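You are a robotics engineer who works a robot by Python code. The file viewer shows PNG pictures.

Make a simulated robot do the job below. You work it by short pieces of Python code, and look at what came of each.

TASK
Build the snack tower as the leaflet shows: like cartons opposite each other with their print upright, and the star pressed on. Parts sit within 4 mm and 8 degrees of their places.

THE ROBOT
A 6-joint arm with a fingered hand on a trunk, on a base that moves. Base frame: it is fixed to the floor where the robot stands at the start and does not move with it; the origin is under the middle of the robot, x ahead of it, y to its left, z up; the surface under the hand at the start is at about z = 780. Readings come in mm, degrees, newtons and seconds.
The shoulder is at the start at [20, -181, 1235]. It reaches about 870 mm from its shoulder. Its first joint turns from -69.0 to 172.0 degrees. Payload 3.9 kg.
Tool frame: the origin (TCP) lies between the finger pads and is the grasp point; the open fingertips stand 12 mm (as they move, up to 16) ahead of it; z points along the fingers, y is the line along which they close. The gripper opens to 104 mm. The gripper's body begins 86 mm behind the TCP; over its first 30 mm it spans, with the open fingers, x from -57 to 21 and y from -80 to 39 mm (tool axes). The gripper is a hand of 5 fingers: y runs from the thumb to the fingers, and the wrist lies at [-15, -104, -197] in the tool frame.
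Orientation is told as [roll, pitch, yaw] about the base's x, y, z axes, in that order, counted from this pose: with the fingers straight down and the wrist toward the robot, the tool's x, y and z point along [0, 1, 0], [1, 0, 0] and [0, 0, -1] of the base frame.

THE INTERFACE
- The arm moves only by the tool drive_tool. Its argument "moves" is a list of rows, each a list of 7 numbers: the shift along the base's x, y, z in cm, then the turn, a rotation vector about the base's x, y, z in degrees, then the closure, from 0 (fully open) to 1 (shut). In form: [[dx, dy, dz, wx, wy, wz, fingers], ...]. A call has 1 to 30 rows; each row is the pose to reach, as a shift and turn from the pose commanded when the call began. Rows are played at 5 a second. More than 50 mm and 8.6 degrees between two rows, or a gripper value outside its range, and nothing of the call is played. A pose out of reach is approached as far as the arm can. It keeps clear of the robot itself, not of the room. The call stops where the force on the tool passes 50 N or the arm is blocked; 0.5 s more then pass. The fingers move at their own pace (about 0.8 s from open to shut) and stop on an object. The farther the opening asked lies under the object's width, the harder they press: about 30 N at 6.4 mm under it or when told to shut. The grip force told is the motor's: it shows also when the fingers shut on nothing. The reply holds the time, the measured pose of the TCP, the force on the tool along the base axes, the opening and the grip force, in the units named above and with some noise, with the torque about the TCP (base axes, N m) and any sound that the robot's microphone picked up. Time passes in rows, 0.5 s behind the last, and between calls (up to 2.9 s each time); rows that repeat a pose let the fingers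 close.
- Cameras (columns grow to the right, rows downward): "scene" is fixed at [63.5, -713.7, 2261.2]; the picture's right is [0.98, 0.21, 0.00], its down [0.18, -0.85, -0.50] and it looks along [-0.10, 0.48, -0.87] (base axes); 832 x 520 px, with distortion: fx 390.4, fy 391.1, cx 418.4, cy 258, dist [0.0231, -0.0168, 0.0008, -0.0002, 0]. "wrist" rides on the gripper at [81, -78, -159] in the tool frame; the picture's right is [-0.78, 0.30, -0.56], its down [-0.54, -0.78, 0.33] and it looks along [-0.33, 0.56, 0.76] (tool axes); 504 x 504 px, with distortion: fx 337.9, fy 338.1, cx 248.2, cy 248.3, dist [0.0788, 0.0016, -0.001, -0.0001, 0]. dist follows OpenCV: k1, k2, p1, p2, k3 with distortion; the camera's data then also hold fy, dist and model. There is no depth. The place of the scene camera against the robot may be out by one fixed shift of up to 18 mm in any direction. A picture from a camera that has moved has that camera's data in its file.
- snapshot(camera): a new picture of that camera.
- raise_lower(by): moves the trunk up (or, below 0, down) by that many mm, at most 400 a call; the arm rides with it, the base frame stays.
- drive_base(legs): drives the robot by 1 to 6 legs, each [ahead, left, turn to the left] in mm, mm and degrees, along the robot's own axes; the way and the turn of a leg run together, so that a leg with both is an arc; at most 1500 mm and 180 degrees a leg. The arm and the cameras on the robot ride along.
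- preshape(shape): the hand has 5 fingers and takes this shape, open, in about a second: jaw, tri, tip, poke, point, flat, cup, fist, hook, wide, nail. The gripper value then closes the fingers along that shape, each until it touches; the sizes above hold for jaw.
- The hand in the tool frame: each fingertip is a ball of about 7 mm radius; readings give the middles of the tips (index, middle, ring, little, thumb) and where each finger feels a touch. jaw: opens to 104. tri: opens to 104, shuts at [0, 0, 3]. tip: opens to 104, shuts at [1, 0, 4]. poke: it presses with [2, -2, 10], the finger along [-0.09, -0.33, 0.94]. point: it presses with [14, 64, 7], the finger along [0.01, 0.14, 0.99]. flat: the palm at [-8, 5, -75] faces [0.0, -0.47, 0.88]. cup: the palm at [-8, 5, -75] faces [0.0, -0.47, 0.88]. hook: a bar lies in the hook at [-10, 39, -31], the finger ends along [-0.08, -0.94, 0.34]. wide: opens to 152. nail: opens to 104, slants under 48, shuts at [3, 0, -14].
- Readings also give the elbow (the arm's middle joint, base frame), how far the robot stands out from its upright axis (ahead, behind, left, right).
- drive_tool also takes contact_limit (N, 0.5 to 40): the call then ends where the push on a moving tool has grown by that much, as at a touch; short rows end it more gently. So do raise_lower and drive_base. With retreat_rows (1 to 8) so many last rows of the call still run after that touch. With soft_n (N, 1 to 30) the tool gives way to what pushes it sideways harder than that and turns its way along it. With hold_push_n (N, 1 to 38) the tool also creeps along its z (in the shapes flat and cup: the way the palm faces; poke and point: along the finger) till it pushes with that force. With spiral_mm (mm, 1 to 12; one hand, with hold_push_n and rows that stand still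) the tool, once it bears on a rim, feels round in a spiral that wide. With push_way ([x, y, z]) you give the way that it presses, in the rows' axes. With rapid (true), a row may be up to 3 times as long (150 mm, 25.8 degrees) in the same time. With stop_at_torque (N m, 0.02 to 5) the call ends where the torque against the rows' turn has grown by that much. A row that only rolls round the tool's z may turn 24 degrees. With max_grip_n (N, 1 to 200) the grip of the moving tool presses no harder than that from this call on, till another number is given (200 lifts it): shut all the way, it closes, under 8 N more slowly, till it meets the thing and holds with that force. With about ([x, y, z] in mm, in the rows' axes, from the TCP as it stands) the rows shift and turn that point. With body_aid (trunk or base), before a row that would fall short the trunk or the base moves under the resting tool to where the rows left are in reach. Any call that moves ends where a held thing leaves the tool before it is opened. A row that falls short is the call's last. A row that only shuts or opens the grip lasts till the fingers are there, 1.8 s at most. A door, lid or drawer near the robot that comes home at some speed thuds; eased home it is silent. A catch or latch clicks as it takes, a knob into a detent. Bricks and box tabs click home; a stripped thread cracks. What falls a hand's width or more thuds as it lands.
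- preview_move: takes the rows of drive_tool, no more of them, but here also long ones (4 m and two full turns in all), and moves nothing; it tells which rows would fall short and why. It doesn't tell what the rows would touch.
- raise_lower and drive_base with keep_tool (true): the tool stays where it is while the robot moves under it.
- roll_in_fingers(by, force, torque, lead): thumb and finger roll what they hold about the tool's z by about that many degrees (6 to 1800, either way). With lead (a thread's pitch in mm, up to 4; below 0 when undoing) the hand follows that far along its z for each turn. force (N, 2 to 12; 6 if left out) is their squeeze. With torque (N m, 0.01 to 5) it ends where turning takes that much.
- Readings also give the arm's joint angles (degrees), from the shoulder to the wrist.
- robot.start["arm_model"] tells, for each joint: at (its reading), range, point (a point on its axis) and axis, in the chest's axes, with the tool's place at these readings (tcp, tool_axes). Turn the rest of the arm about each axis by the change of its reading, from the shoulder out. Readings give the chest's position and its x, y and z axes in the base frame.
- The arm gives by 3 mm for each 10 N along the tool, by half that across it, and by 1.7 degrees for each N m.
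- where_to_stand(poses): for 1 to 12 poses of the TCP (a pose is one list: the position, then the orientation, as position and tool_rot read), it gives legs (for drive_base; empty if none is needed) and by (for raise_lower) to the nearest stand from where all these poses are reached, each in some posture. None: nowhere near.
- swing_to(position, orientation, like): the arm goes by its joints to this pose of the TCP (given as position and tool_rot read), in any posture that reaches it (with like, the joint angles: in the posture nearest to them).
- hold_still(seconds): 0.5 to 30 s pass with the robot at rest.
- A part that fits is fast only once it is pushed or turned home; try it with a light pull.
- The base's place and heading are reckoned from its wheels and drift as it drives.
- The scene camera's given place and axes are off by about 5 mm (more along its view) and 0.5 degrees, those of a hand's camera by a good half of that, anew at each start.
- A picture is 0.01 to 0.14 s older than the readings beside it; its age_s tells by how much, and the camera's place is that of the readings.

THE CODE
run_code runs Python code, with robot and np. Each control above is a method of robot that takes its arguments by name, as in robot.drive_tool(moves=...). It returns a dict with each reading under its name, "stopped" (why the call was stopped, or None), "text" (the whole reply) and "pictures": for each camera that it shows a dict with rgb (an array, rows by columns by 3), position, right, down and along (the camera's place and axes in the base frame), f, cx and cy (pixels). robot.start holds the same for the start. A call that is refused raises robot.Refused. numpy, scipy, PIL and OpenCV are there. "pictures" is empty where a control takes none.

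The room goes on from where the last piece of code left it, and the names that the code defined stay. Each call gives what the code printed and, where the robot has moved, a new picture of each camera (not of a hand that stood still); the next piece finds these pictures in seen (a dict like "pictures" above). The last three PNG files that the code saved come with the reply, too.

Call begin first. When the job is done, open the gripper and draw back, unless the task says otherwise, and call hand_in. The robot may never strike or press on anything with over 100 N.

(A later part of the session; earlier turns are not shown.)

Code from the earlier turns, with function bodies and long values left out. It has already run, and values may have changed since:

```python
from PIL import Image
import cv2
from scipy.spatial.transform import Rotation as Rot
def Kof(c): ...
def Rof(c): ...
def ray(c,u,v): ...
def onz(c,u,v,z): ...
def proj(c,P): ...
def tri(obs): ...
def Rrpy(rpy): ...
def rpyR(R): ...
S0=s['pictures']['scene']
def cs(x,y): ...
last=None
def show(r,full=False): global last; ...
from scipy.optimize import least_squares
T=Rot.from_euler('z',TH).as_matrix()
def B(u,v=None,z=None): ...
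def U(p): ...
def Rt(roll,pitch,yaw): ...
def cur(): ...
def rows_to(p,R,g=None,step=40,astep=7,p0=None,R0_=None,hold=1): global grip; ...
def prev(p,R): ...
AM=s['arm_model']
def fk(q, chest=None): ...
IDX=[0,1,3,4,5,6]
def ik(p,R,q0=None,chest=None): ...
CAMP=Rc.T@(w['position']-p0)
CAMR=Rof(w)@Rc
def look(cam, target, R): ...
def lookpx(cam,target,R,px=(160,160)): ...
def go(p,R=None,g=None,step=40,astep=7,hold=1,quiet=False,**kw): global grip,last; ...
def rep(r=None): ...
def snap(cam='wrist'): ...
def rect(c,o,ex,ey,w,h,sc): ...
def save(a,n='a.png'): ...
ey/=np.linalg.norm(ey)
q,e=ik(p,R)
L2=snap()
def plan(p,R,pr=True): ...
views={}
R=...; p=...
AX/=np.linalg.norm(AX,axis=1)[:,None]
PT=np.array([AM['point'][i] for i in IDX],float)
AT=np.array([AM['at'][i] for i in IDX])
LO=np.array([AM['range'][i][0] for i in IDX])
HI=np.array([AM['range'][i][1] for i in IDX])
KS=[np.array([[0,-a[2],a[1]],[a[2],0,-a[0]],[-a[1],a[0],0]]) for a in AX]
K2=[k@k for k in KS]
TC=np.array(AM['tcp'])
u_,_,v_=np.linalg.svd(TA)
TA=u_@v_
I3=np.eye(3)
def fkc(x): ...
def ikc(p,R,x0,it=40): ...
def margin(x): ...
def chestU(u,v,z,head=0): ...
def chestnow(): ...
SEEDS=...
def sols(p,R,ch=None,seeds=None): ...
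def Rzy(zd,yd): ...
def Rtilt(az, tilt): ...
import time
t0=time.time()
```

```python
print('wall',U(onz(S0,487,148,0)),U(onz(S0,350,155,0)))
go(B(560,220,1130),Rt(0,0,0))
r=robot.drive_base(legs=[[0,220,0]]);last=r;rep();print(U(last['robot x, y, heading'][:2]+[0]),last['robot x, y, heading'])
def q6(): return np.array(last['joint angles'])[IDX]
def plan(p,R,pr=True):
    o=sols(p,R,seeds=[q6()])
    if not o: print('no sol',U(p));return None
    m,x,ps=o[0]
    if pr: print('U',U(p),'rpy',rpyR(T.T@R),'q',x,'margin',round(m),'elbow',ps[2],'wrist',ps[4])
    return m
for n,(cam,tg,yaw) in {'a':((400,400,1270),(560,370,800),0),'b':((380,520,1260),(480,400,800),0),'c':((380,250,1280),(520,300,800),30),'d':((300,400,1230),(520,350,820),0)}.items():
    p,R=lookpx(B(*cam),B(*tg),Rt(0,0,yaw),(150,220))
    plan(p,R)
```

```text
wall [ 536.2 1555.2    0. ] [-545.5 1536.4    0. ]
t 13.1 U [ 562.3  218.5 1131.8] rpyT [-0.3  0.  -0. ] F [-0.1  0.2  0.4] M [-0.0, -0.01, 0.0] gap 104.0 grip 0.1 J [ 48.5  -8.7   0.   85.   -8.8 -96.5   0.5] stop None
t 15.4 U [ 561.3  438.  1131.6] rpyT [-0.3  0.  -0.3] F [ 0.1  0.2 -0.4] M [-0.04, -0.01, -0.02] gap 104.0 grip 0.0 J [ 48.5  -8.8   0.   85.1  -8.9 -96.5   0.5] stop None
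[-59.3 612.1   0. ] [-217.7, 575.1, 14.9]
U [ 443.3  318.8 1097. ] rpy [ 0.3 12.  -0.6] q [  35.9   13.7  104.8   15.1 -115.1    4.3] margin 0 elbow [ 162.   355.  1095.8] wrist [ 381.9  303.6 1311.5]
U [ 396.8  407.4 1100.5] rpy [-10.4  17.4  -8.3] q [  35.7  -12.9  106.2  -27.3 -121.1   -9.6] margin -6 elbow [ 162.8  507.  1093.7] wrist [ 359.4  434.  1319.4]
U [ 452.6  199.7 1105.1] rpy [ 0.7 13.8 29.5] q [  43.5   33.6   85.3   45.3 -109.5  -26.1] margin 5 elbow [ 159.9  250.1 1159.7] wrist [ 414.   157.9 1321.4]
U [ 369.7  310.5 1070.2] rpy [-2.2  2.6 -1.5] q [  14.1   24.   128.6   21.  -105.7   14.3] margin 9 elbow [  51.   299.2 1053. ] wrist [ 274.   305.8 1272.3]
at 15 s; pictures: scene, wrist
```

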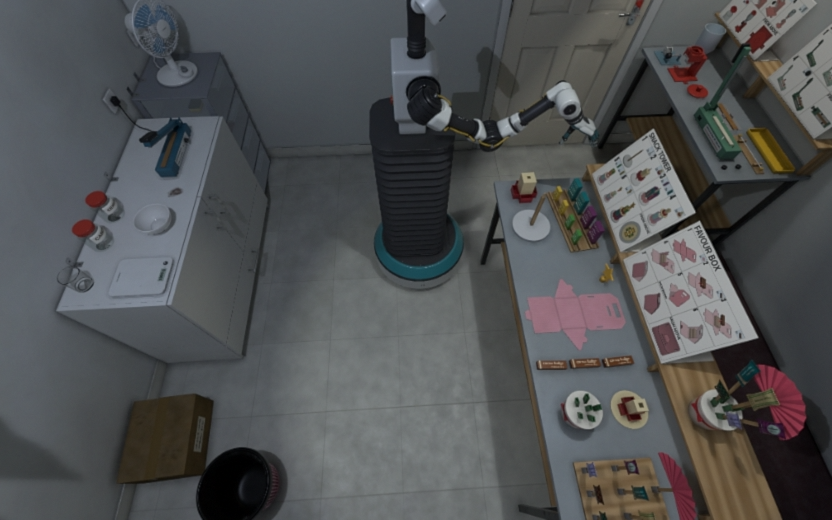

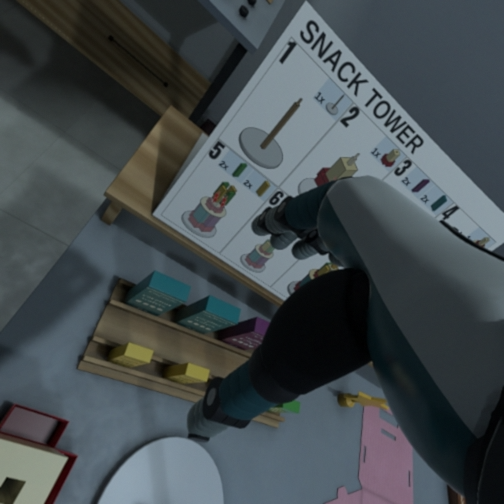

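```python
def camat(p,R):
    c=dict(seen['wrist']);c['position']=p+R@CAMP;M=CAMR@R.T;c['right'],c['down'],c['along']=M;return c
tg=B(np.array([[441,278,790],[441,278,1010],[443,451,790],[443,451,900],[690,400,880],[690,180,880]]))
cands={'d':(B(370,310,1075),Rt(0,0,0)),'e':(B(420,230,1075),Rt(0,0,0)),'f':(B(400,200,1075),Rt(0,0,45)),'g':(B(470,330,1075),Rt(0,8,0)),'h':(B(480,200,1075),Rt(0,0,90))}
for n,(p,R) in cands.items():
    print(n);plan(p,R);print(np.round(proj(camat(p,R),tg)).tolist())
for n in 'def':
    go(*cands[n]);views[n]=snap()
    Image.fromarray(views[n]['rgb']).resize((1008,1008),Image.BICUBIC).save(n+'.png')
```

```text
d
U [ 370.  310. 1075.] rpy [0. 0. 0.] q [ 11.   30.7 130.7  28.1 -99.6  19.5] margin 13 elbow [  31.9  265.3 1065.3] wrist [ 265.6  295.  1272.3]
[[163.0, 316.0], [257.0, 270.0], [34.0, 246.0], [44.0, 206.0], [188.0, 110.0], [300.0, 200.0]]
e
U [ 420.  230. 1075.] rpy [0. 0. 0.] q [ 16.1  42.7 114.4  39.7 -87.4  16. ] margin 28 elbow [  44.   209.7 1113.7] wrist [ 315.6  215.  1272.3]
[[85.0, 323.0], [149.0, 269.0], [-89.0, 242.0], [-116.0, 189.0], [118.0, 87.0], [254.0, 193.0]]
f
U [ 400.  200. 1075.] rpy [ 0.  0. 45.] q [ 19.8  57.1  99.4  81.7 -83.9 -33.2] margin 31 elbow [  36.7  156.5 1180.2] wrist [ 336.8  115.6 1272.3]
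[[129.0, 287.0], [208.0, 221.0], [94.0, 168.0], [114.0, 119.0], [274.0, 165.0], [324.0, 293.0]]
g
U [ 470.  330. 1075.] rpy [-0.  8. -0.] q [  34.7   10.5  101.1   11.3 -106.5    1.9] margin 8 elbow [ 159.1  372.8 1088.1] wrist [ 394.1  315.  1284.9]
[[155.0, 366.0], [241.0, 386.0], [15.0, 300.0], [9.0, 287.0], [189.0, 138.0], [313.0, 234.0]]
h
U [ 480.  200. 1075.] rpy [ 0.  0. 90.] q [  76.4   27.4   19.5   41.8 -111.4 -107.2] margin 4 elbow [ 241.6  280.9 1298.7] wrist [ 494.7   95.7 1272.3]
[[118.0, 286.0], [192.0, 218.0], [175.0, 194.0], [208.0, 157.0], [321.0, 285.0], [289.0, 445.0]]
t 17.4 U [ 368.1  308.3 1078.8] rpyT [ 0.  -0.1 -0. ] F [-0.9  0.2  0.2] M [-0.01, 0.04, -0.03] gap 104.0 grip 0.1 J [  12.    29.4    0.   131.6   27.2 -101.6   19. ] stop None
t 18.6 U [ 422.3  230.2 1071.9] rpyT [ 0.  -0.1 -0. ] F [ 0.2 -0.1  0.5] M [-0.04, 0.02, 0.02] gap 104.0 grip 0.0 J [ 17.   40.6   0.  114.8  37.9 -88.9  15.3] stop None
t 20.5 U [ 397.8  200.8 1074.4] rpyT [ 0.1 -0.2 45.2] F [-0.4 -0.3 -0.1] M [0.0, 0.0, 0.01] gap 104.0 grip 0.0 J [ 19.5  57.2   0.  101.2  81.5 -83.9 -31.7] stop None
at 21 s; pictures: scene, wrist, d.png, e.png, f.png
```

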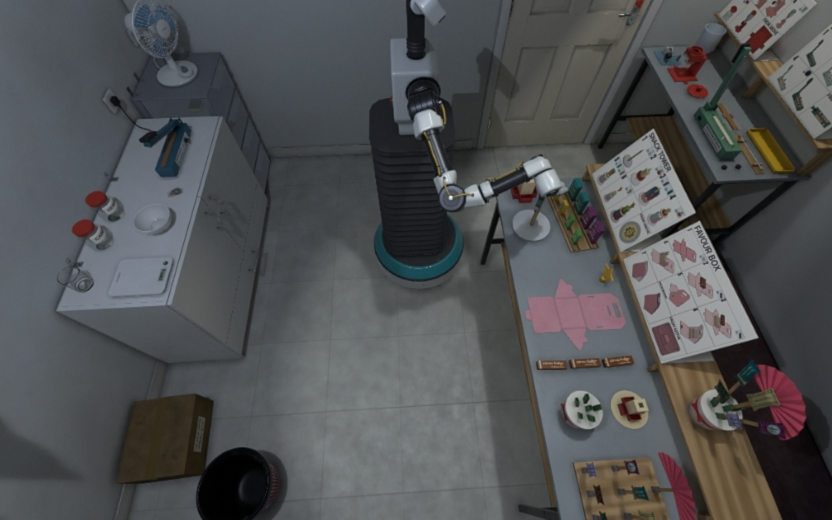

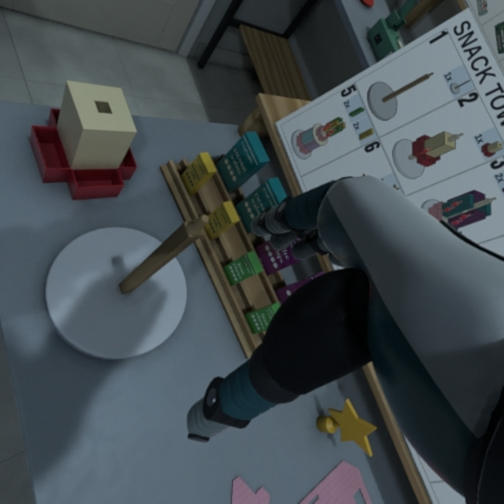

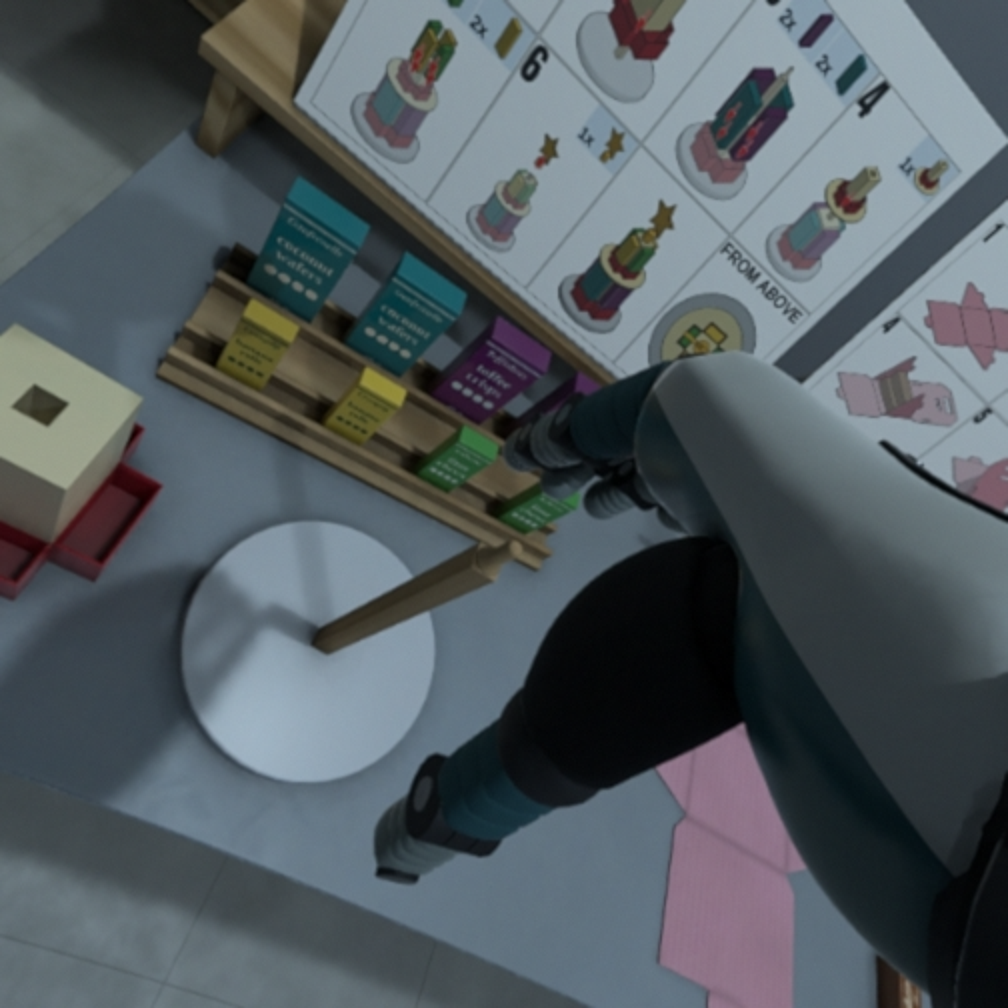

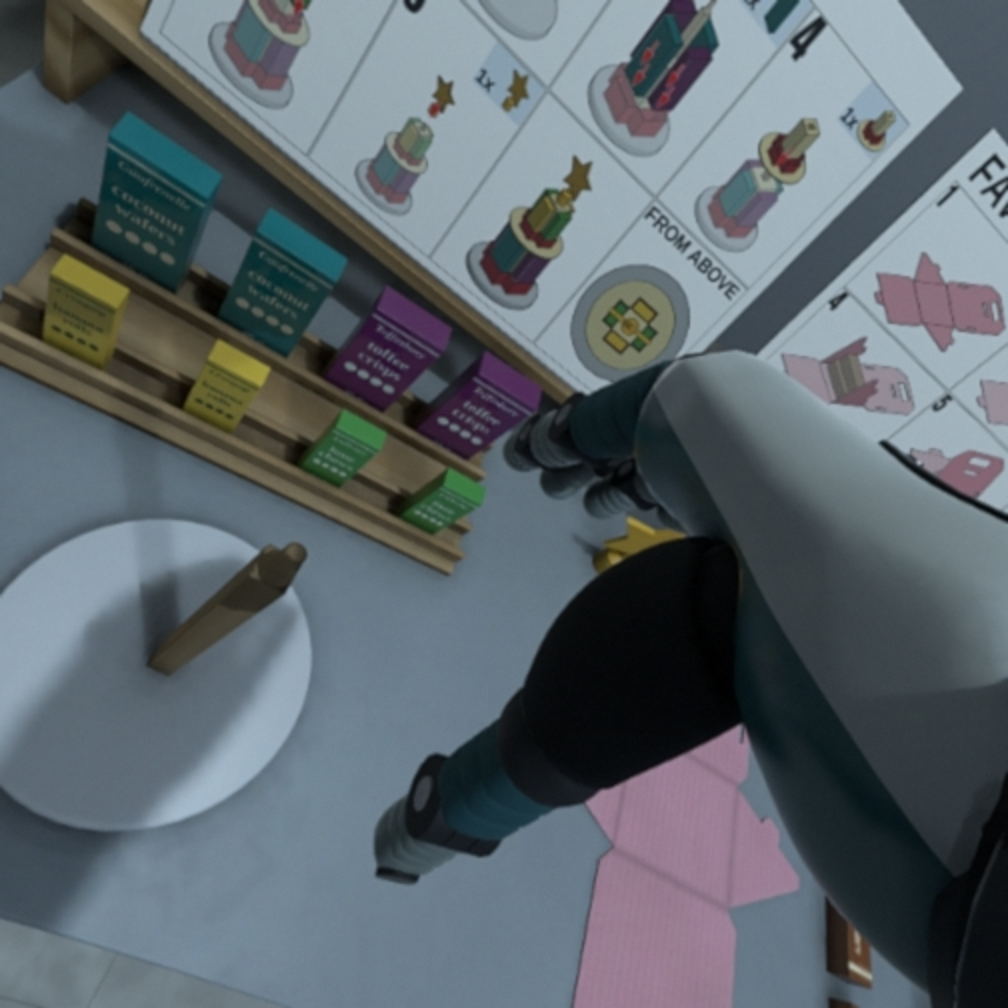

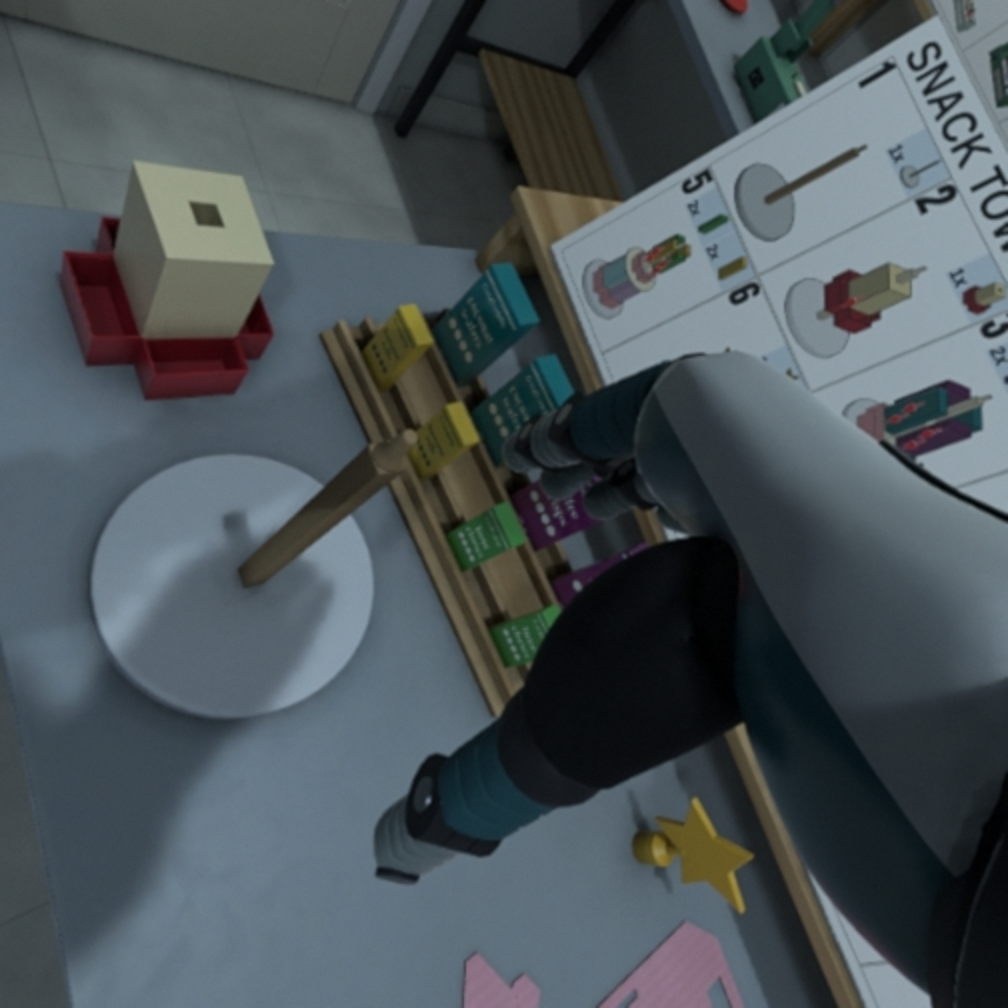

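```python
def settle(sec=0.6):
    global last
    last=robot.hold_still(seconds=sec);return last
def view(n=None):
    settle(0.8);c=snap();c=dict(c);c['tcp']=cur()
    if n: views[n]=c
    return c
def pathok(p,R,n=10,pr=True,p0=None,R0_=None,x0=None,ch=None):
    if p0 is None: p0,R0_=cur()
    x=q6() if x0 is None else x0;c0,C=ch or chestnow();w=Rot.from_matrix(R@R0_.T).as_rotvec();mm=999;ez=9999;jump=0
    for i in range(1,n+1):
        pi=p0+(p-p0)*i/n;Ri=Rot.from_rotvec(w*i/n).as_matrix()@R0_
        x2,e,ps=ikc(C.T@(pi-c0),C.T@Ri,x);jump=max(jump,np.abs(x2-x).max());x=x2
        mm=min(mm,margin(x) if e<.5 else -99);P=U(ps@C.T+c0);ez=min(ez,P[2:,2].min())
    if pr: print('path to',U(p),'margin',round(mm),'jump',round(jump),'lowest joint z',round(ez),'q',x,'elbow',P[2],'wrist',P[4])
    return mm,x
seq=[('f',B(400,200,1075),Rt(0,0,45)),('h',B(480,200,1075),Rt(0,0,80)),('i',B(470,280,1085),Rtilt(70,20)),('j',B(420,360,1075),Rtilt(40,15)),('k',B(450,400,1060),Rt(0,0,0)),('l',B(470,400,1060),Rt(0,-10,-30)),('m',B(500,330,1075),Rt(10,0,-20)),('n',B(440,300,1075),Rt(-10,0,10))]
p0,Rr=cur();x=q6()
for n,p,R in seq:
    m,x=pathok(p,R,p0=p0,R0_=Rr,x0=x);p0,Rr=p,R
```

```text
path to [ 400.  200. 1075.] margin 30 jump 1 lowest joint z 1175 q [ 20.3  56.4 100.1  80.9 -84.6 -32.4] elbow [  38.  154. 1175.] wrist [ 336.8  115.6 1272.2]
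path to [ 480.  200. 1075.] margin 1 jump 9 lowest joint z 1160 q [  61.4   30.3   47.2   55.1 -114.   -86.1] elbow [ 212.6  261.1 1226.2] wrist [ 476.7   94.5 1272.2]
path to [ 470.  280. 1085.] margin 4 jump 14 lowest joint z 1085 q [ 23.3  29.8 109.8  31.3 -88.9  37.1] elbow [  88.7  265.1 1084.6] wrist [ 344.   239.1 1265.2]
path to [ 420.  360. 1075.] margin 13 jump 6 lowest joint z 1041 q [  21.8   -7.4  116.9  -26.7 -101.3   41. ] elbow [  98.5  471.8 1043.1] wrist [ 302.7  397.9 1261.6]
path to [ 450.  400. 1060.] margin 14 jump 4 lowest joint z 1043 q [  26.3   -4.5  111.6   -4.3 -100.8   -2.1] elbow [ 121.7  455.3 1054.2] wrist [ 345.6  385.  1257.2]
path to [ 470.  400. 1060.] margin 5 jump 3 lowest joint z 1054 q [ 23.7 -17.6 104.5 -37.9 -83.2  19.1] elbow [ 103.4  529.3 1059.9] wrist [ 343.8  455.6 1236.1]
path to [ 500.  330. 1075.] margin 8 jump 4 lowest joint z 1058 q [ 32.    8.8 101.7   4.6 -95.6  22.8] elbow [ 146.9  378.5 1075.1] wrist [ 385.1  319.7 1266.6]
path to [ 440.  300. 1075.] margin 15 jump 3 lowest joint z 1060 q [  24.6   16.2  114.6   14.4 -100.3   -7.9] elbow [ 107.2  336.7 1060.1] wrist [ 333.8  301.1 1271.8]
at 21 s; pictures: none, as the robot has not moved
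```

```python
seq[1]=('h',B(460,180,1075),Rt(0,0,72))
seq+= [('d',B(370,310,1075),Rt(0,0,0)),('e',B(420,230,1075),Rt(0,0,0))]
for n,p,R in seq:
    go(p,R,quiet=True);view(n);print(n,last['position']-p,np.array(last['chest position']))
def sheet(ns,cols=3,sc=1):
    ims=[cv2.resize(np.ascontiguousarray(views[n]['rgb']),None,fx=sc,fy=sc,interpolation=cv2.INTER_CUBIC) for n in ns]
    for i,n in zip(ims,ns): cv2.putText(i,n,(450,490),0,1,(255,255,0),2)
    while len(ims)%cols: ims.append(ims[0]*0)
    return np.vstack([np.hstack(ims[i:i+cols]) for i in range(0,len(ims),cols)])
save(sheet(list('fhijklmnd')))
```

```text
f [1.  0.1 1. ] [-244.6  563.9 1336.1]
h [-0.  -0.2 -1.3] [-243.7  563.9 1336.7]
i [-0.2  0.4 -0.6] [-245.6  565.6 1336.2]
j [ 0.1  0.8 -0.7] [-245.6  567.5 1336.1]
k [ 1.  -0.8  2. ] [-245.2  567.5 1336.1]
l [-9.9 -3.4  0.2] [-245.9  566.  1336.3]
m [-1.9 -1.6 -0.2] [-245.   565.5 1335.7]
n [1.9 0.8 0.8] [-245.3  565.1 1335.7]
d [ 0.   2.3 -0.8] [-245.9  564.8 1337.3]
e [-0.1 -0.4  1.9] [-244.9  564.9 1336.5]
at 44 s; pictures: scene, wrist, a.png
```

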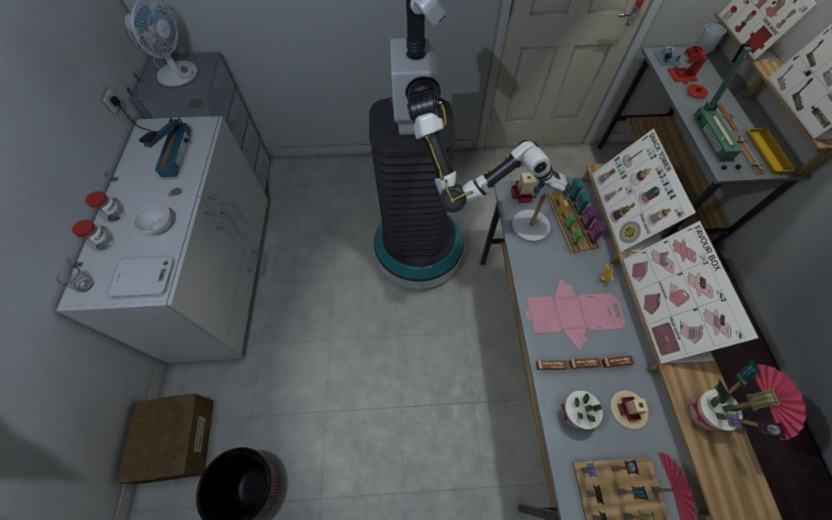

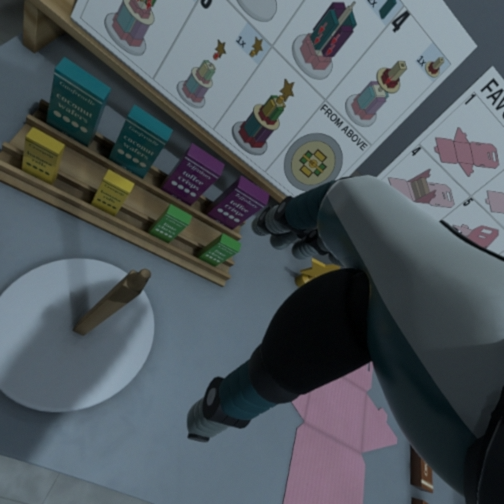

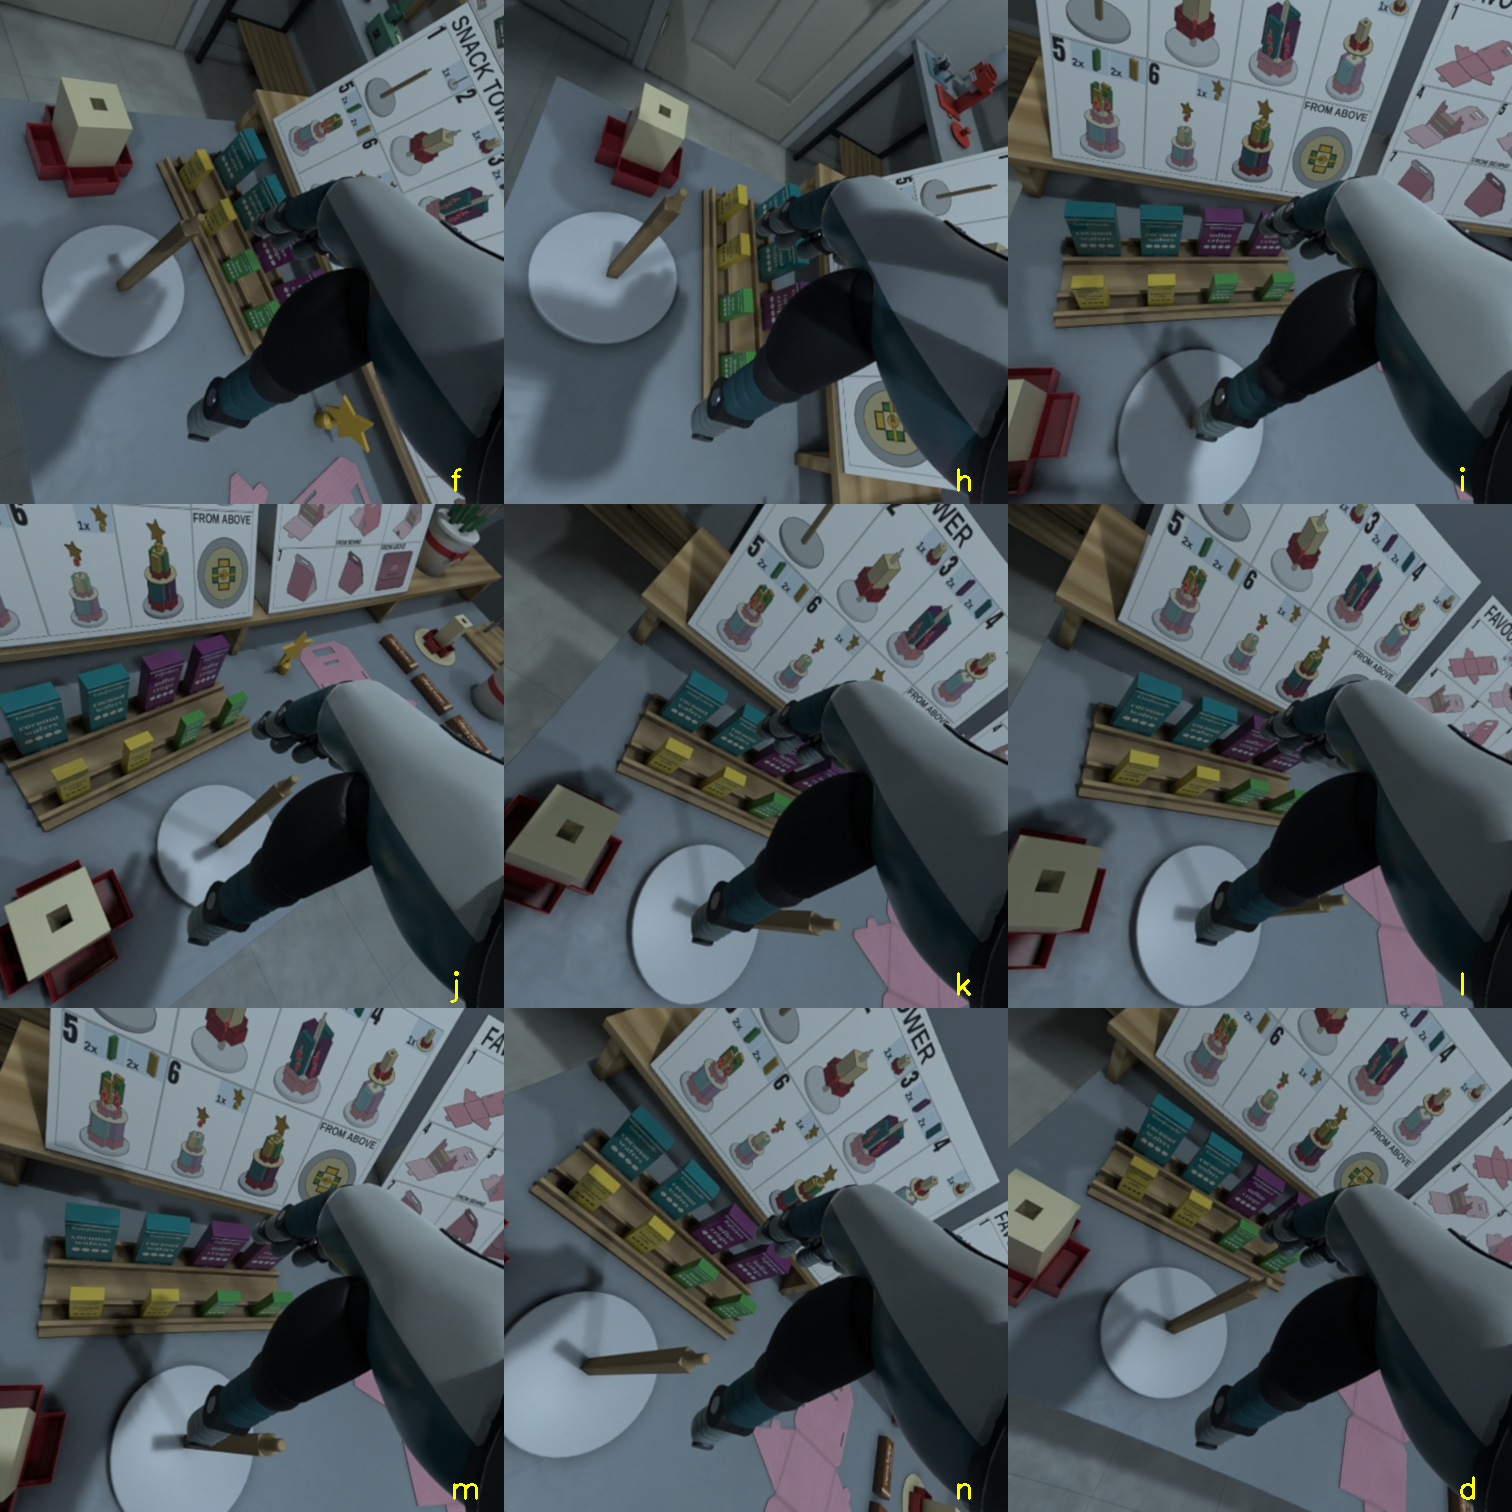

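```python
import itertools
HM=np.full((504,504),255,np.uint8)
cv2.fillPoly(HM,[np.array([[245,215],[290,190],[340,168],[385,170],[504,232],[504,504],[440,504],[365,375],[300,405],[250,432],[200,450],[180,440],[185,400],[215,370],[250,345],[275,290],[290,265],[250,245]])],0)
sift=cv2.SIFT_create(contrastThreshold=0.015)
def feats(c):
    g=cv2.cvtColor(np.ascontiguousarray(c['rgb']),cv2.COLOR_RGB2GRAY);g=cv2.resize(g,None,fx=2,fy=2,interpolation=cv2.INTER_CUBIC)
    k,d=sift.detectAndCompute(g,cv2.resize(HM,None,fx=2,fy=2))
    uv=(np.array([x.pt for x in k])-0.25+0.5)/2-0.5
    n=cv2.undistortPoints(uv[:,None],Kof(c),np.array(c['dist'],float))[:,0]
    return np.c_[n,np.ones(len(n))],d
def epi(Ra,pa,Rb,pb,na,nb):
    da=na@Ra;db=nb@Rb;t=pb-pa;t=t/np.linalg.norm(t)
    la=np.cross(t,db)@Ra.T;lb=np.cross(t,da)@Rb.T
    return 338*np.sum(np.cross(t,da)*db,1)/np.sqrt((la[:,:2]**2).sum(1)+(lb[:,:2]**2).sum(1))
names=list('fhijklmnde');F={n:feats(views[n]) for n in names};M=[]
bf=cv2.BFMatcher()
for a,b in itertools.combinations(names,2):
    mm=[m for m,m2 in bf.knnMatch(F[a][1],F[b][1],k=2) if m.distance<.7*m2.distance]
    if len(mm)<8: continue
    na=F[a][0][[m.queryIdx for m in mm]];nb=F[b][0][[m.trainIdx for m in mm]]
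    e=epi(Rof(views[a]),views[a]['position'],Rof(views[b]),views[b]['position'],na,nb);ok=np.abs(e)<6
    if ok.sum()>=8: M.append((a,b,na[ok],nb[ok]))
print([(a+b,len(na)) for a,b,na,nb in M])
def corr(c,he,d=None):
    R=Rof(c);p=np.array(c['position'])+R.T@he[:3];R=Rot.from_rotvec(np.radians(he[3:6])).as_matrix().T@R
    if d is not None: p=p+d[:3];R=R@Rot.from_rotvec(np.radians(d[3:])).as_matrix().T
    return R,p
def res(x,pv=True):
    C={n:corr(views[n],x[:6],x[6+6*i:12+6*i] if pv else None) for i,n in enumerate(names)}
    r=[epi(*C[a],*C[b],na,nb)/0.4 for a,b,na,nb in M]
    pr=np.r_[x[:3]/3,x[3:6]/.4]
    if pv: pr=np.r_[pr,(x[6:].reshape(-1,6)/[.3,.3,.3,.06,.06,.06]).ravel()]
    r=np.concatenate(r);r=np.sign(r)*np.sqrt(np.log1p(r*r))
    return np.r_[r,pr]
for pv in (False,True):
    x0=np.zeros(6+(6*len(names) if pv else 0));so=least_squares(res,x0,args=(pv,))
    cov=np.linalg.inv(so.jac.T@so.jac)
    print(np.median(np.abs(res(x0,pv))),np.median(np.abs(so.fun)),np.round(so.x[:6],2).tolist(),np.round(np.sqrt(np.diag(cov))[:6],2).tolist())
print(np.round(so.x[6:].reshape(-1,6),2).tolist())
```

```text
[('fh', 42), ('fi', 61), ('fk', 122), ('fl', 114), ('fm', 58), ('fn', 110), ('fd', 90), ('fe', 21), ('he', 11), ('ij', 200), ('ik', 199), ('il', 293), ('im', 509), ('in', 227), ('id', 333), ('ie', 351), ('jk', 88), ('jl', 121), ('jm', 230), ('jn', 103), ('jd', 142), ('je', 148), ('kl', 490), ('km', 234), ('kn', 318), ('kd', 250), ('ke', 156), ('lm', 399), ('ln', 368), ('ld', 377), ('le', 252), ('mn', 294), ('md', 395), ('me', 350), ('nd', 398), ('ne', 301), ('de', 361)]
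0.8346505641883051 0.6210649701811282 [-0.55, 4.72, -0.08, 0.24, 0.01, 0.13] [0.16, 0.15, 0.19, 0.02, 0.01, 0.01]
0.8287968967858148 0.28163188926025057 [-0.21, 2.9, -0.8, 0.07, 0.04, 0.13] [0.52, 0.41, 1.2, 0.05, 0.05, 0.07]
[[0.15, 0.36, -0.36, 0.04, 0.06, 0.02], [0.08, -0.07, 0.22, 0.09, -0.05, -0.02], [0.47, 0.17, -0.05, 0.02, 0.01, 0.02], [0.55, -0.11, -0.45, 0.09, -0.04, 0.09], [0.59, 0.01, -0.39, -0.0, -0.0, 0.01], [-0.36, 0.32, -0.11, 0.04, -0.05, -0.05], [-0.54, -0.18, 0.01, -0.02, -0.01, -0.01], [-0.03, 0.14, -0.09, 0.02, -0.01, 0.0], [-0.14, -0.26, 0.51, -0.1, 0.01, 0.04], [-0.76, -0.37, 0.69, -0.09, 0.06, -0.08]]
at 44 s; pictures: none, as the robot has not moved
```

```python
HE=so.x[:6].copy()
def fixcam(c,d=None):
    c=dict(c);R,p=corr(c,HE,d);c['raw']={k:c[k] for k in ('position','right','down','along')};c['position']=p;c['right'],c['down'],c['along']=R;return c
V={n:fixcam(views[n],so.x[6+6*i:12+6*i]) for i,n in enumerate(names)}
def view(n=None,sec=0.8):
    settle(sec);c=dict(snap());c['tcp']=cur();c=fixcam(c)
    if n: V[n]=c
    return c
def crop(c,x0,y0,w,h,sc,gam=1.0,segs=None,grid=True):
    Mx=np.array([[1/sc,0,x0],[0,1/sc,y0]])
    a=cv2.warpAffine(np.ascontiguousarray(c['rgb']),Mx,(int(w*sc),int(h*sc)),flags=cv2.INTER_CUBIC|cv2.WARP_INVERSE_MAP)
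    if gam!=1: a=(255*(a/255.)**gam).astype(np.uint8)
    if segs is not None:
        for p,q in segs:
            uv=(proj(c,B(np.linspace(p,q,6)))-[x0,y0])*sc
            cv2.polylines(a,[np.round(uv*16).astype(np.int32)],False,(0,255,0),1,cv2.LINE_AA,4)
    if grid:
        for x in range(int(np.ceil(x0/20)*20),int(x0+w),20): cv2.line(a,(int((x-x0)*sc),0),(int((x-x0)*sc),6),(255,255,0),1);cv2.putText(a,str(x),(int((x-x0)*sc)-12,18),0,.4,(255,255,0),1)
        for y in range(int(np.ceil(y0/20)*20),int(y0+h),20): cv2.line(a,(0,int((y-y0)*sc)),(6,int((y-y0)*sc)),(255,255,0),1);cv2.putText(a,str(y),(8,int((y-y0)*sc)+4),0,.4,(255,255,0),1)
    return a
def around(ns,P,w=120,sc=4,cols=3,gam=.75,segs=None,h=None):
    ims=[];h=h or w
    for n in ns:
        c=V[n] if isinstance(n,str) else n;u,v=proj(c,B(P))[0];a=crop(c,int(u-w/2),int(v-h/2),w,h,sc,gam,segs)
        if isinstance(n,str): cv2.putText(a,f'{n} {int(u-w/2)},{int(v-h/2)}',(40,a.shape[0]-8),0,.6,(255,255,0),2)
        ims.append(a)
    while len(ims)%cols: ims.append(ims[0]*0)
    return np.vstack([np.hstack(ims[i:i+cols]) for i in range(0,len(ims),cols)])
def triU(obs):
    p,e=tri([(V[n] if isinstance(n,str) else n,u,v) for n,u,v in obs]);return U(p),np.array(e).tolist()
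print('hole',triU([('f',98,104),('h',665-504,105),('j',59,918-504),('k',570-504,830-504),('d',1029-1008,1209-1008)]))
print('c1',triU([('f',132,126),('h',687-504,133),('j',111,930-504),('k',619-504,822-504),('d',1080-1008,1208-1008)]))
print('c2',triU([('f',75,125),('h',657-504,124),('j',25,982-504),('k',581-504,884-504),('d',1041-1008,1258-1008)]))
print('c3',triU([('f',61,77),('h',643-504,83),('j',6,904-504),('k',514-504,842-504)]))
print('c4',triU([('f',116,82),('h',673-504,90),('j',85,867-504),('k',559-504,785-504),('d',1017-1008,1170-1008)]))
print('peg',triU([('f',204,217),('h',684-504,191),('j',295,778-504),('k',834-504,926-504),('n',705-504,1358-1008),('m',281,1447-1008)]))
save(around(list('fhjkdl'),[441,451,850],170,3))
save(around(list('fhjkdenml'),[435,275,995],80,6),'b.png')
```

```text
hole (array([433.3, 466.8, 903.1]), [[-0.4, -3.7], [-0.2, 2.9], [0.4, 0.2], [0.4, 1.3], [-0.5, -0.6]])
c1 (array([442.5, 432.3, 924.2]), [[-10.9, -8.9], [-12.2, -11.2], [-10.4, -50.2], [3.7, 13.6], [-1.8, 5.7]])
c2 (array([410.9, 454.1, 887.6]), [[1.2, -7.4], [-15.7, -9.2], [62.2, -46.0], [-16.0, -17.4], [-15.6, -15.9]])
c3 (array([421.1, 494.8, 899.6]), [[15.8, 0.9], [14.3, 5.5], [16.4, 53.8], [9.2, -11.5]])
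c4 (array([445. , 469.9, 937.1]), [[-0.6, -4.7], [11.6, 2.0], [-40.7, 35.2], [24.4, 22.9], [19.5, 8.0]])
peg (array([ 432.3,  277.9, 1017.5]), [[-3.6, -1.0], [-1.1, 0.4], [-0.8, -0.3], [2.2, -1.3], [0.9, 0.1], [0.4, -1.6]])
at 44 s; pictures: a.png, b.png
```

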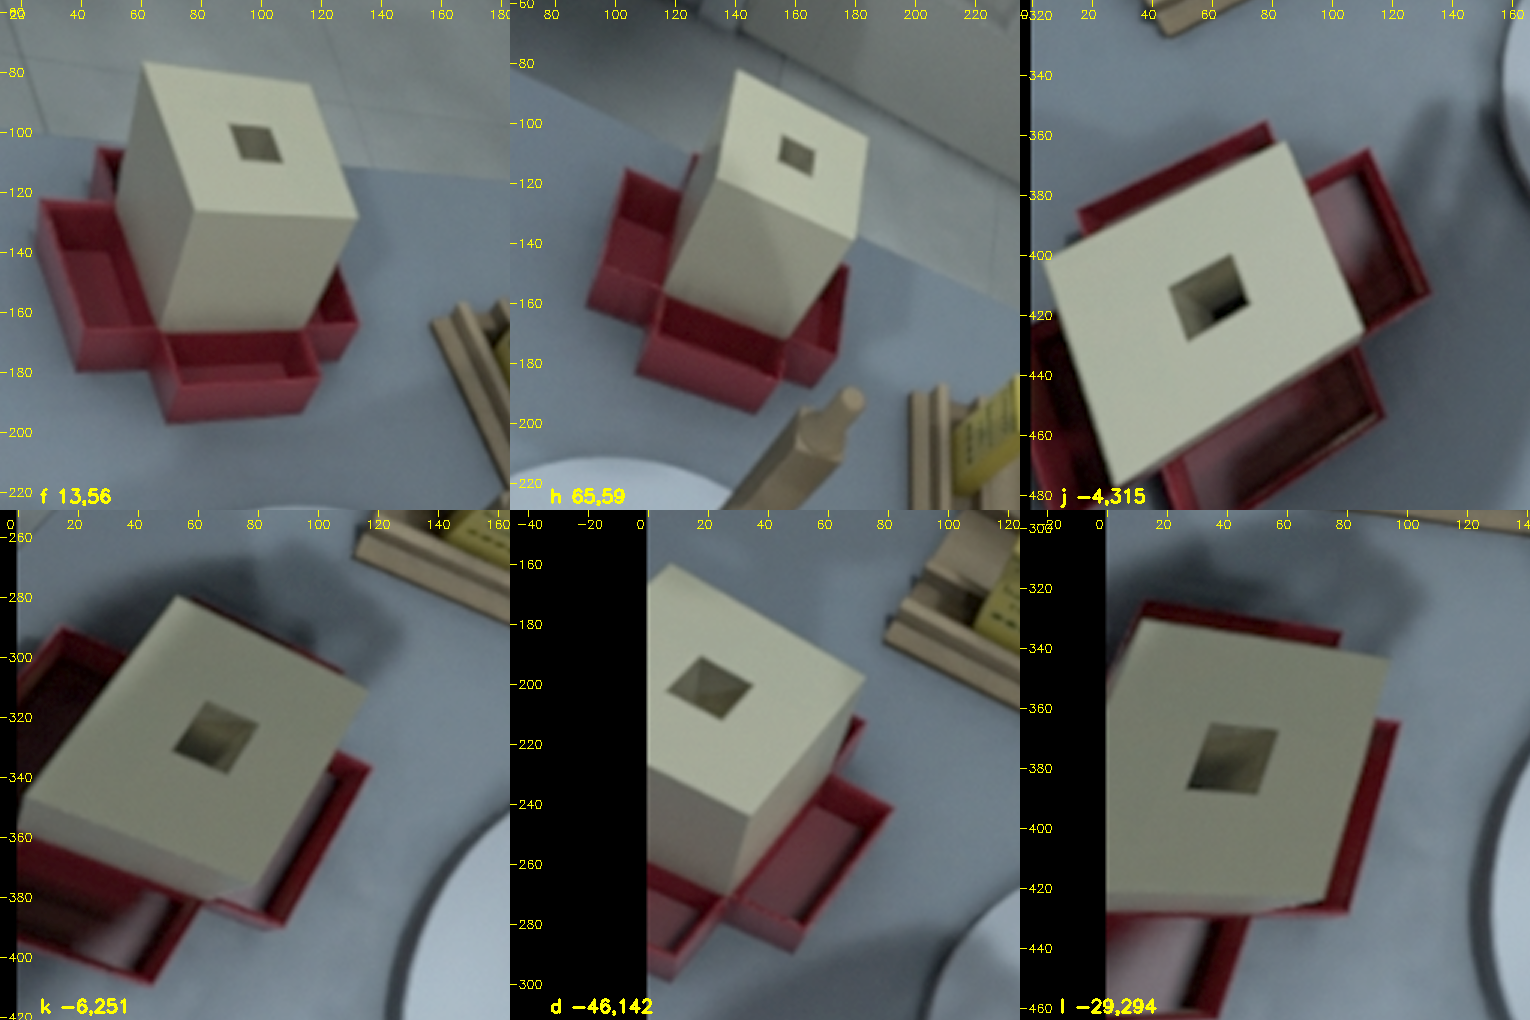

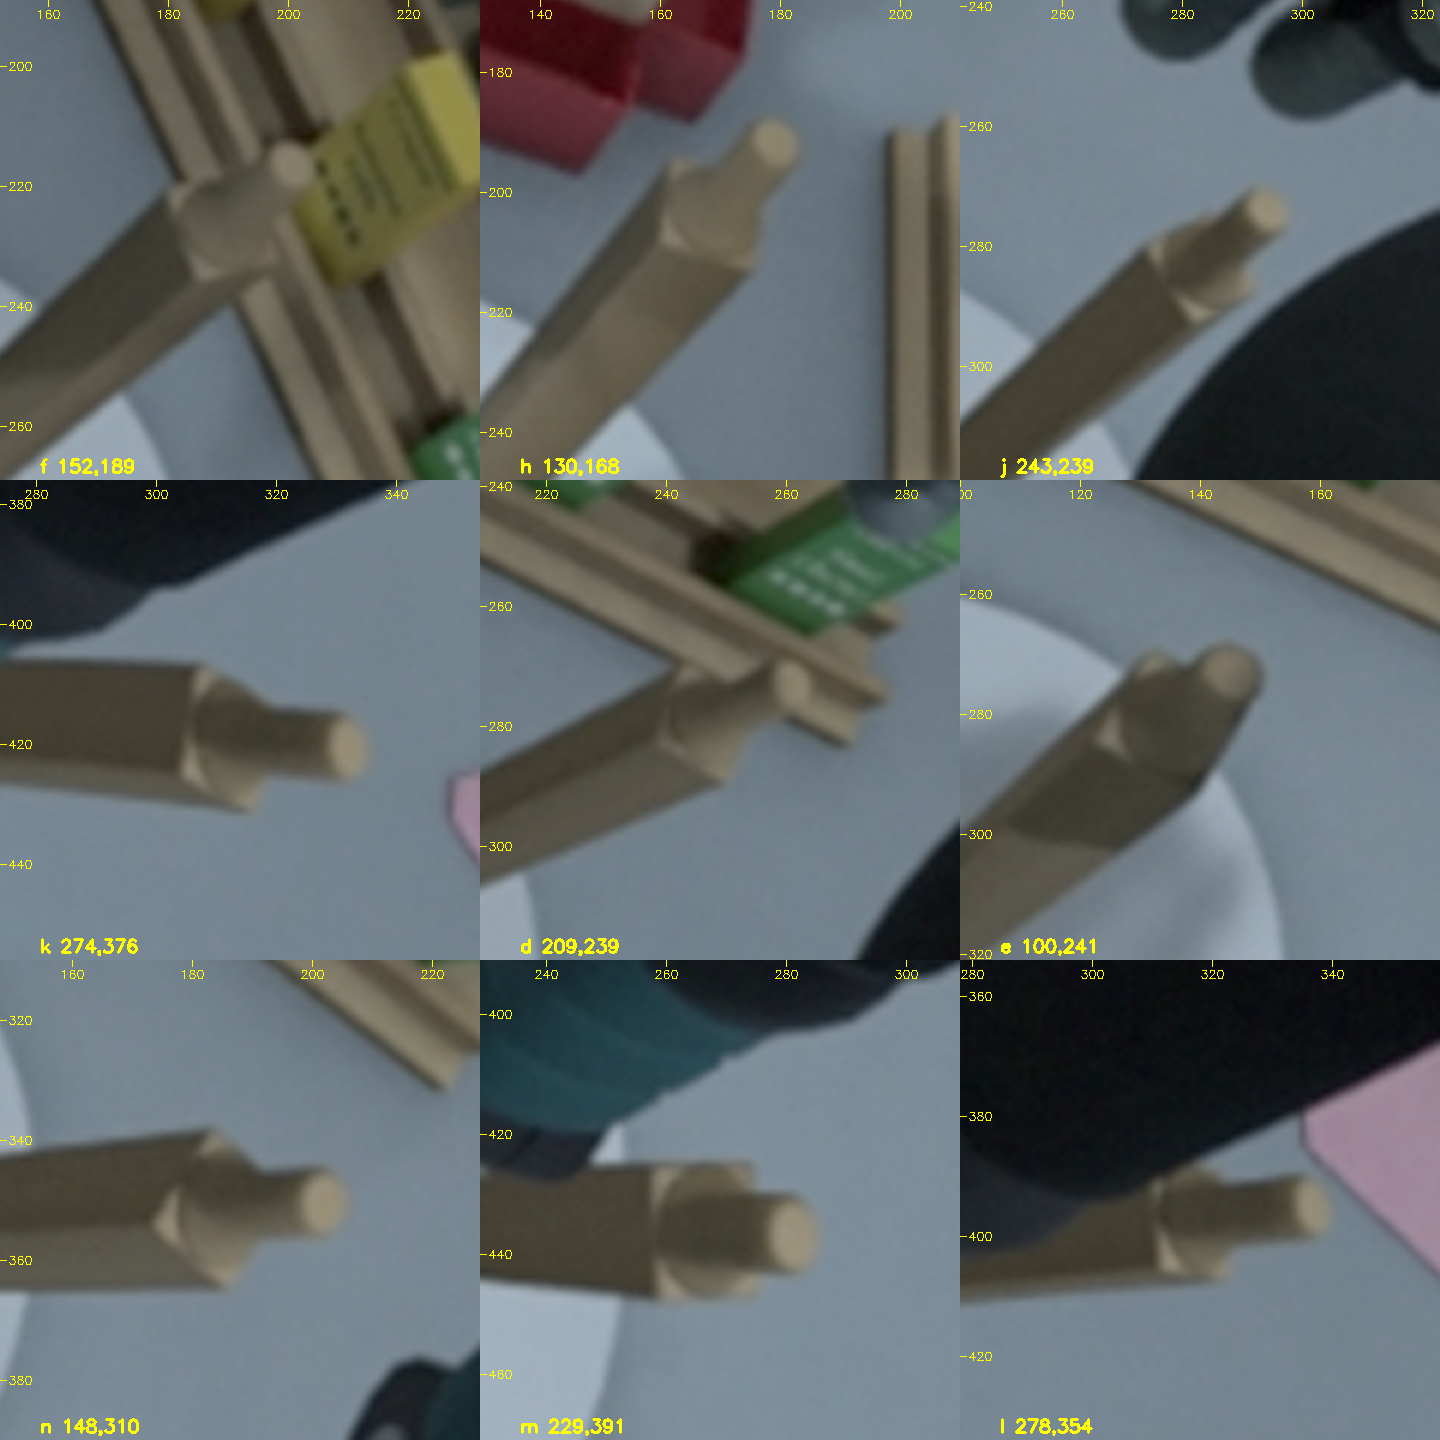

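```python
def mk(orig,size,sc,cols=3):
    ns=list(orig)
    def f(X,Y):
        i=int(Y//size)*cols+int(X//size);n=ns[i];return (n,orig[n][0]+(X%size)/sc,orig[n][1]+(Y%size)/sc)
    return f
fa=mk({'f':(13,56),'h':(65,59),'j':(-4,315),'k':(-6,251),'d':(-46,142),'l':(-29,294)},510,3)
fb=mk({'f':(152,189),'h':(130,168),'j':(243,239),'k':(274,376),'d':(209,239),'e':(100,241),'n':(148,310),'m':(229,391),'l':(278,354)},480,6)
def tr(f,pts,name=''):
    p,e=triU([f(*x) for x in pts]);print(name,p,'max err',np.abs(e).max());return p
top=[tr(fa,x,'top') for x in ([(358,216),(856,237),(1285,142),(366,689),(866,677),(1389,659)],[(195,210),(717,175),(1364,330),(249,881),(751,816),(1324,897)],[(143,63),(737,70),(1115,487),(26,798)],[(311,84),(868,137),(1044,259),(178,596),(671,563),(1143,619)])]
hole=[tr(fa,x,'hole') for x in ([(283,163),(812,176),(1232,255),(259,724),(753,686),(1278,731)],[(241,161),(778,160),(1250,301),(228,773),(723,720),(1258,794)],[(229,124),(783,135),(1188,341),(172,749),(667,691),(1186,789)],[(270,127),(816,151),(1169,289),(207,701),(701,656),(1214,724)])]
tr(fa,[(319,375),(781,371),(1368,149),(371,768),(892,808),(1400,723)],'rimA')
tr(fa,[(177,384),(1430,293),(283,925),(806,918),(1349,913)],'rimB')
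tr(fa,[(168,424),(637,374),(794,952)],'botB')
def sq(P):
    P=np.array(P);c=P.mean(0);d=P-np.roll(P,1,0);a=np.arctan2(d[:,1],d[:,0]);return c,np.linalg.norm(d[:,:2],axis=1),np.degrees(np.angle(np.exp(4j*a).mean())/4)
print(sq(top),sq(hole))
peg=tr(fb,[(291,166),(774,146),(1265,212),(346,748),(792,684),(1227,672),(322,1203),(793,1238),(1310,1207)],'peg')
c1=tr(fb,[(169,193),(671,162),(1187,322),(244,812),(660,739),(1096,738),(154,1224),(659,1301),(1161,1276)],'nearleft')
c2=tr(fb,[(1146,249),(197,664),(682,668),(1156,648),(218,1128),(752,1163)],'?')
def onzU(n,u,v,z): return U(onz(V[n] if isinstance(n,str) else n,u,v,z))
for pts in ([(169,193),(200,279),(270,266)],[(671,162),(660,246),(753,267)],[(1146,249),(1187,322),(1255,287)],[(197,664),(180,773),(250,812)],[(682,668),(660,739),(722,784)],[(1156,648),(1096,738),(1196,793)],[(218,1128),(154,1224),(228,1288)],[(651,1168),(659,1301),(757,1296),(752,1163)]):
    print(fb(*pts[0])[0],[onzU(*fb(*x),998)[:2].round(1).tolist() for x in pts])
```

```text
top [464.  438.8 898.7] max err 0.9
top [406.2 437.8 897.8] max err 2.2
top [405.2 495.3 897.8] max err 1.4
top [463.5 496.1 898.7] max err 0.7
hole [441.9 459.5 898.7] max err 0.8
hole [427.6 459.1 898.4] max err 0.9
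hole [427.4 474.1 898. ] max err 1.0
hole [441.7 474.1 898.9] max err 1.2
rimA [462.5 413.5 820.5] max err 1.3
rimB [407.5 412.5 818.3] max err 2.9
botB [408.  411.8 781. ] max err 0.4
(array([434.7, 467. , 898.3]), array([57.4, 57.8, 57.5, 58.3]), np.float64(0.8254029455434347)) (array([434.7, 466.7, 898.5]), array([14.6, 14.3, 15.1, 14.3]), np.float64(0.6604234208972634))
peg [ 432.4  277.8 1016.8] max err 0.6
nearleft [425.3 283.8 997.6] max err 8.4
? [439.  282.6 996.8] max err 13.6
f [[425.0, 282.8], [425.1, 270.0], [436.3, 270.1]]
h [[425.3, 282.3], [425.7, 269.2], [438.6, 270.8]]
j [[437.8, 286.2], [425.7, 286.7], [425.7, 273.3]]
k [[438.2, 286.9], [425.2, 286.5], [425.1, 274.1]]
d [[437.0, 285.9], [424.9, 285.3], [424.1, 273.5]]
e [[439.0, 284.1], [425.8, 284.6], [425.8, 271.6]]
n [[438.6, 284.7], [425.0, 285.1], [425.1, 272.2]]
m [[439.1, 285.8], [426.0, 285.2], [426.0, 272.5], [439.3, 272.2]]
at 44 s; pictures: none, as the robot has not moved
```

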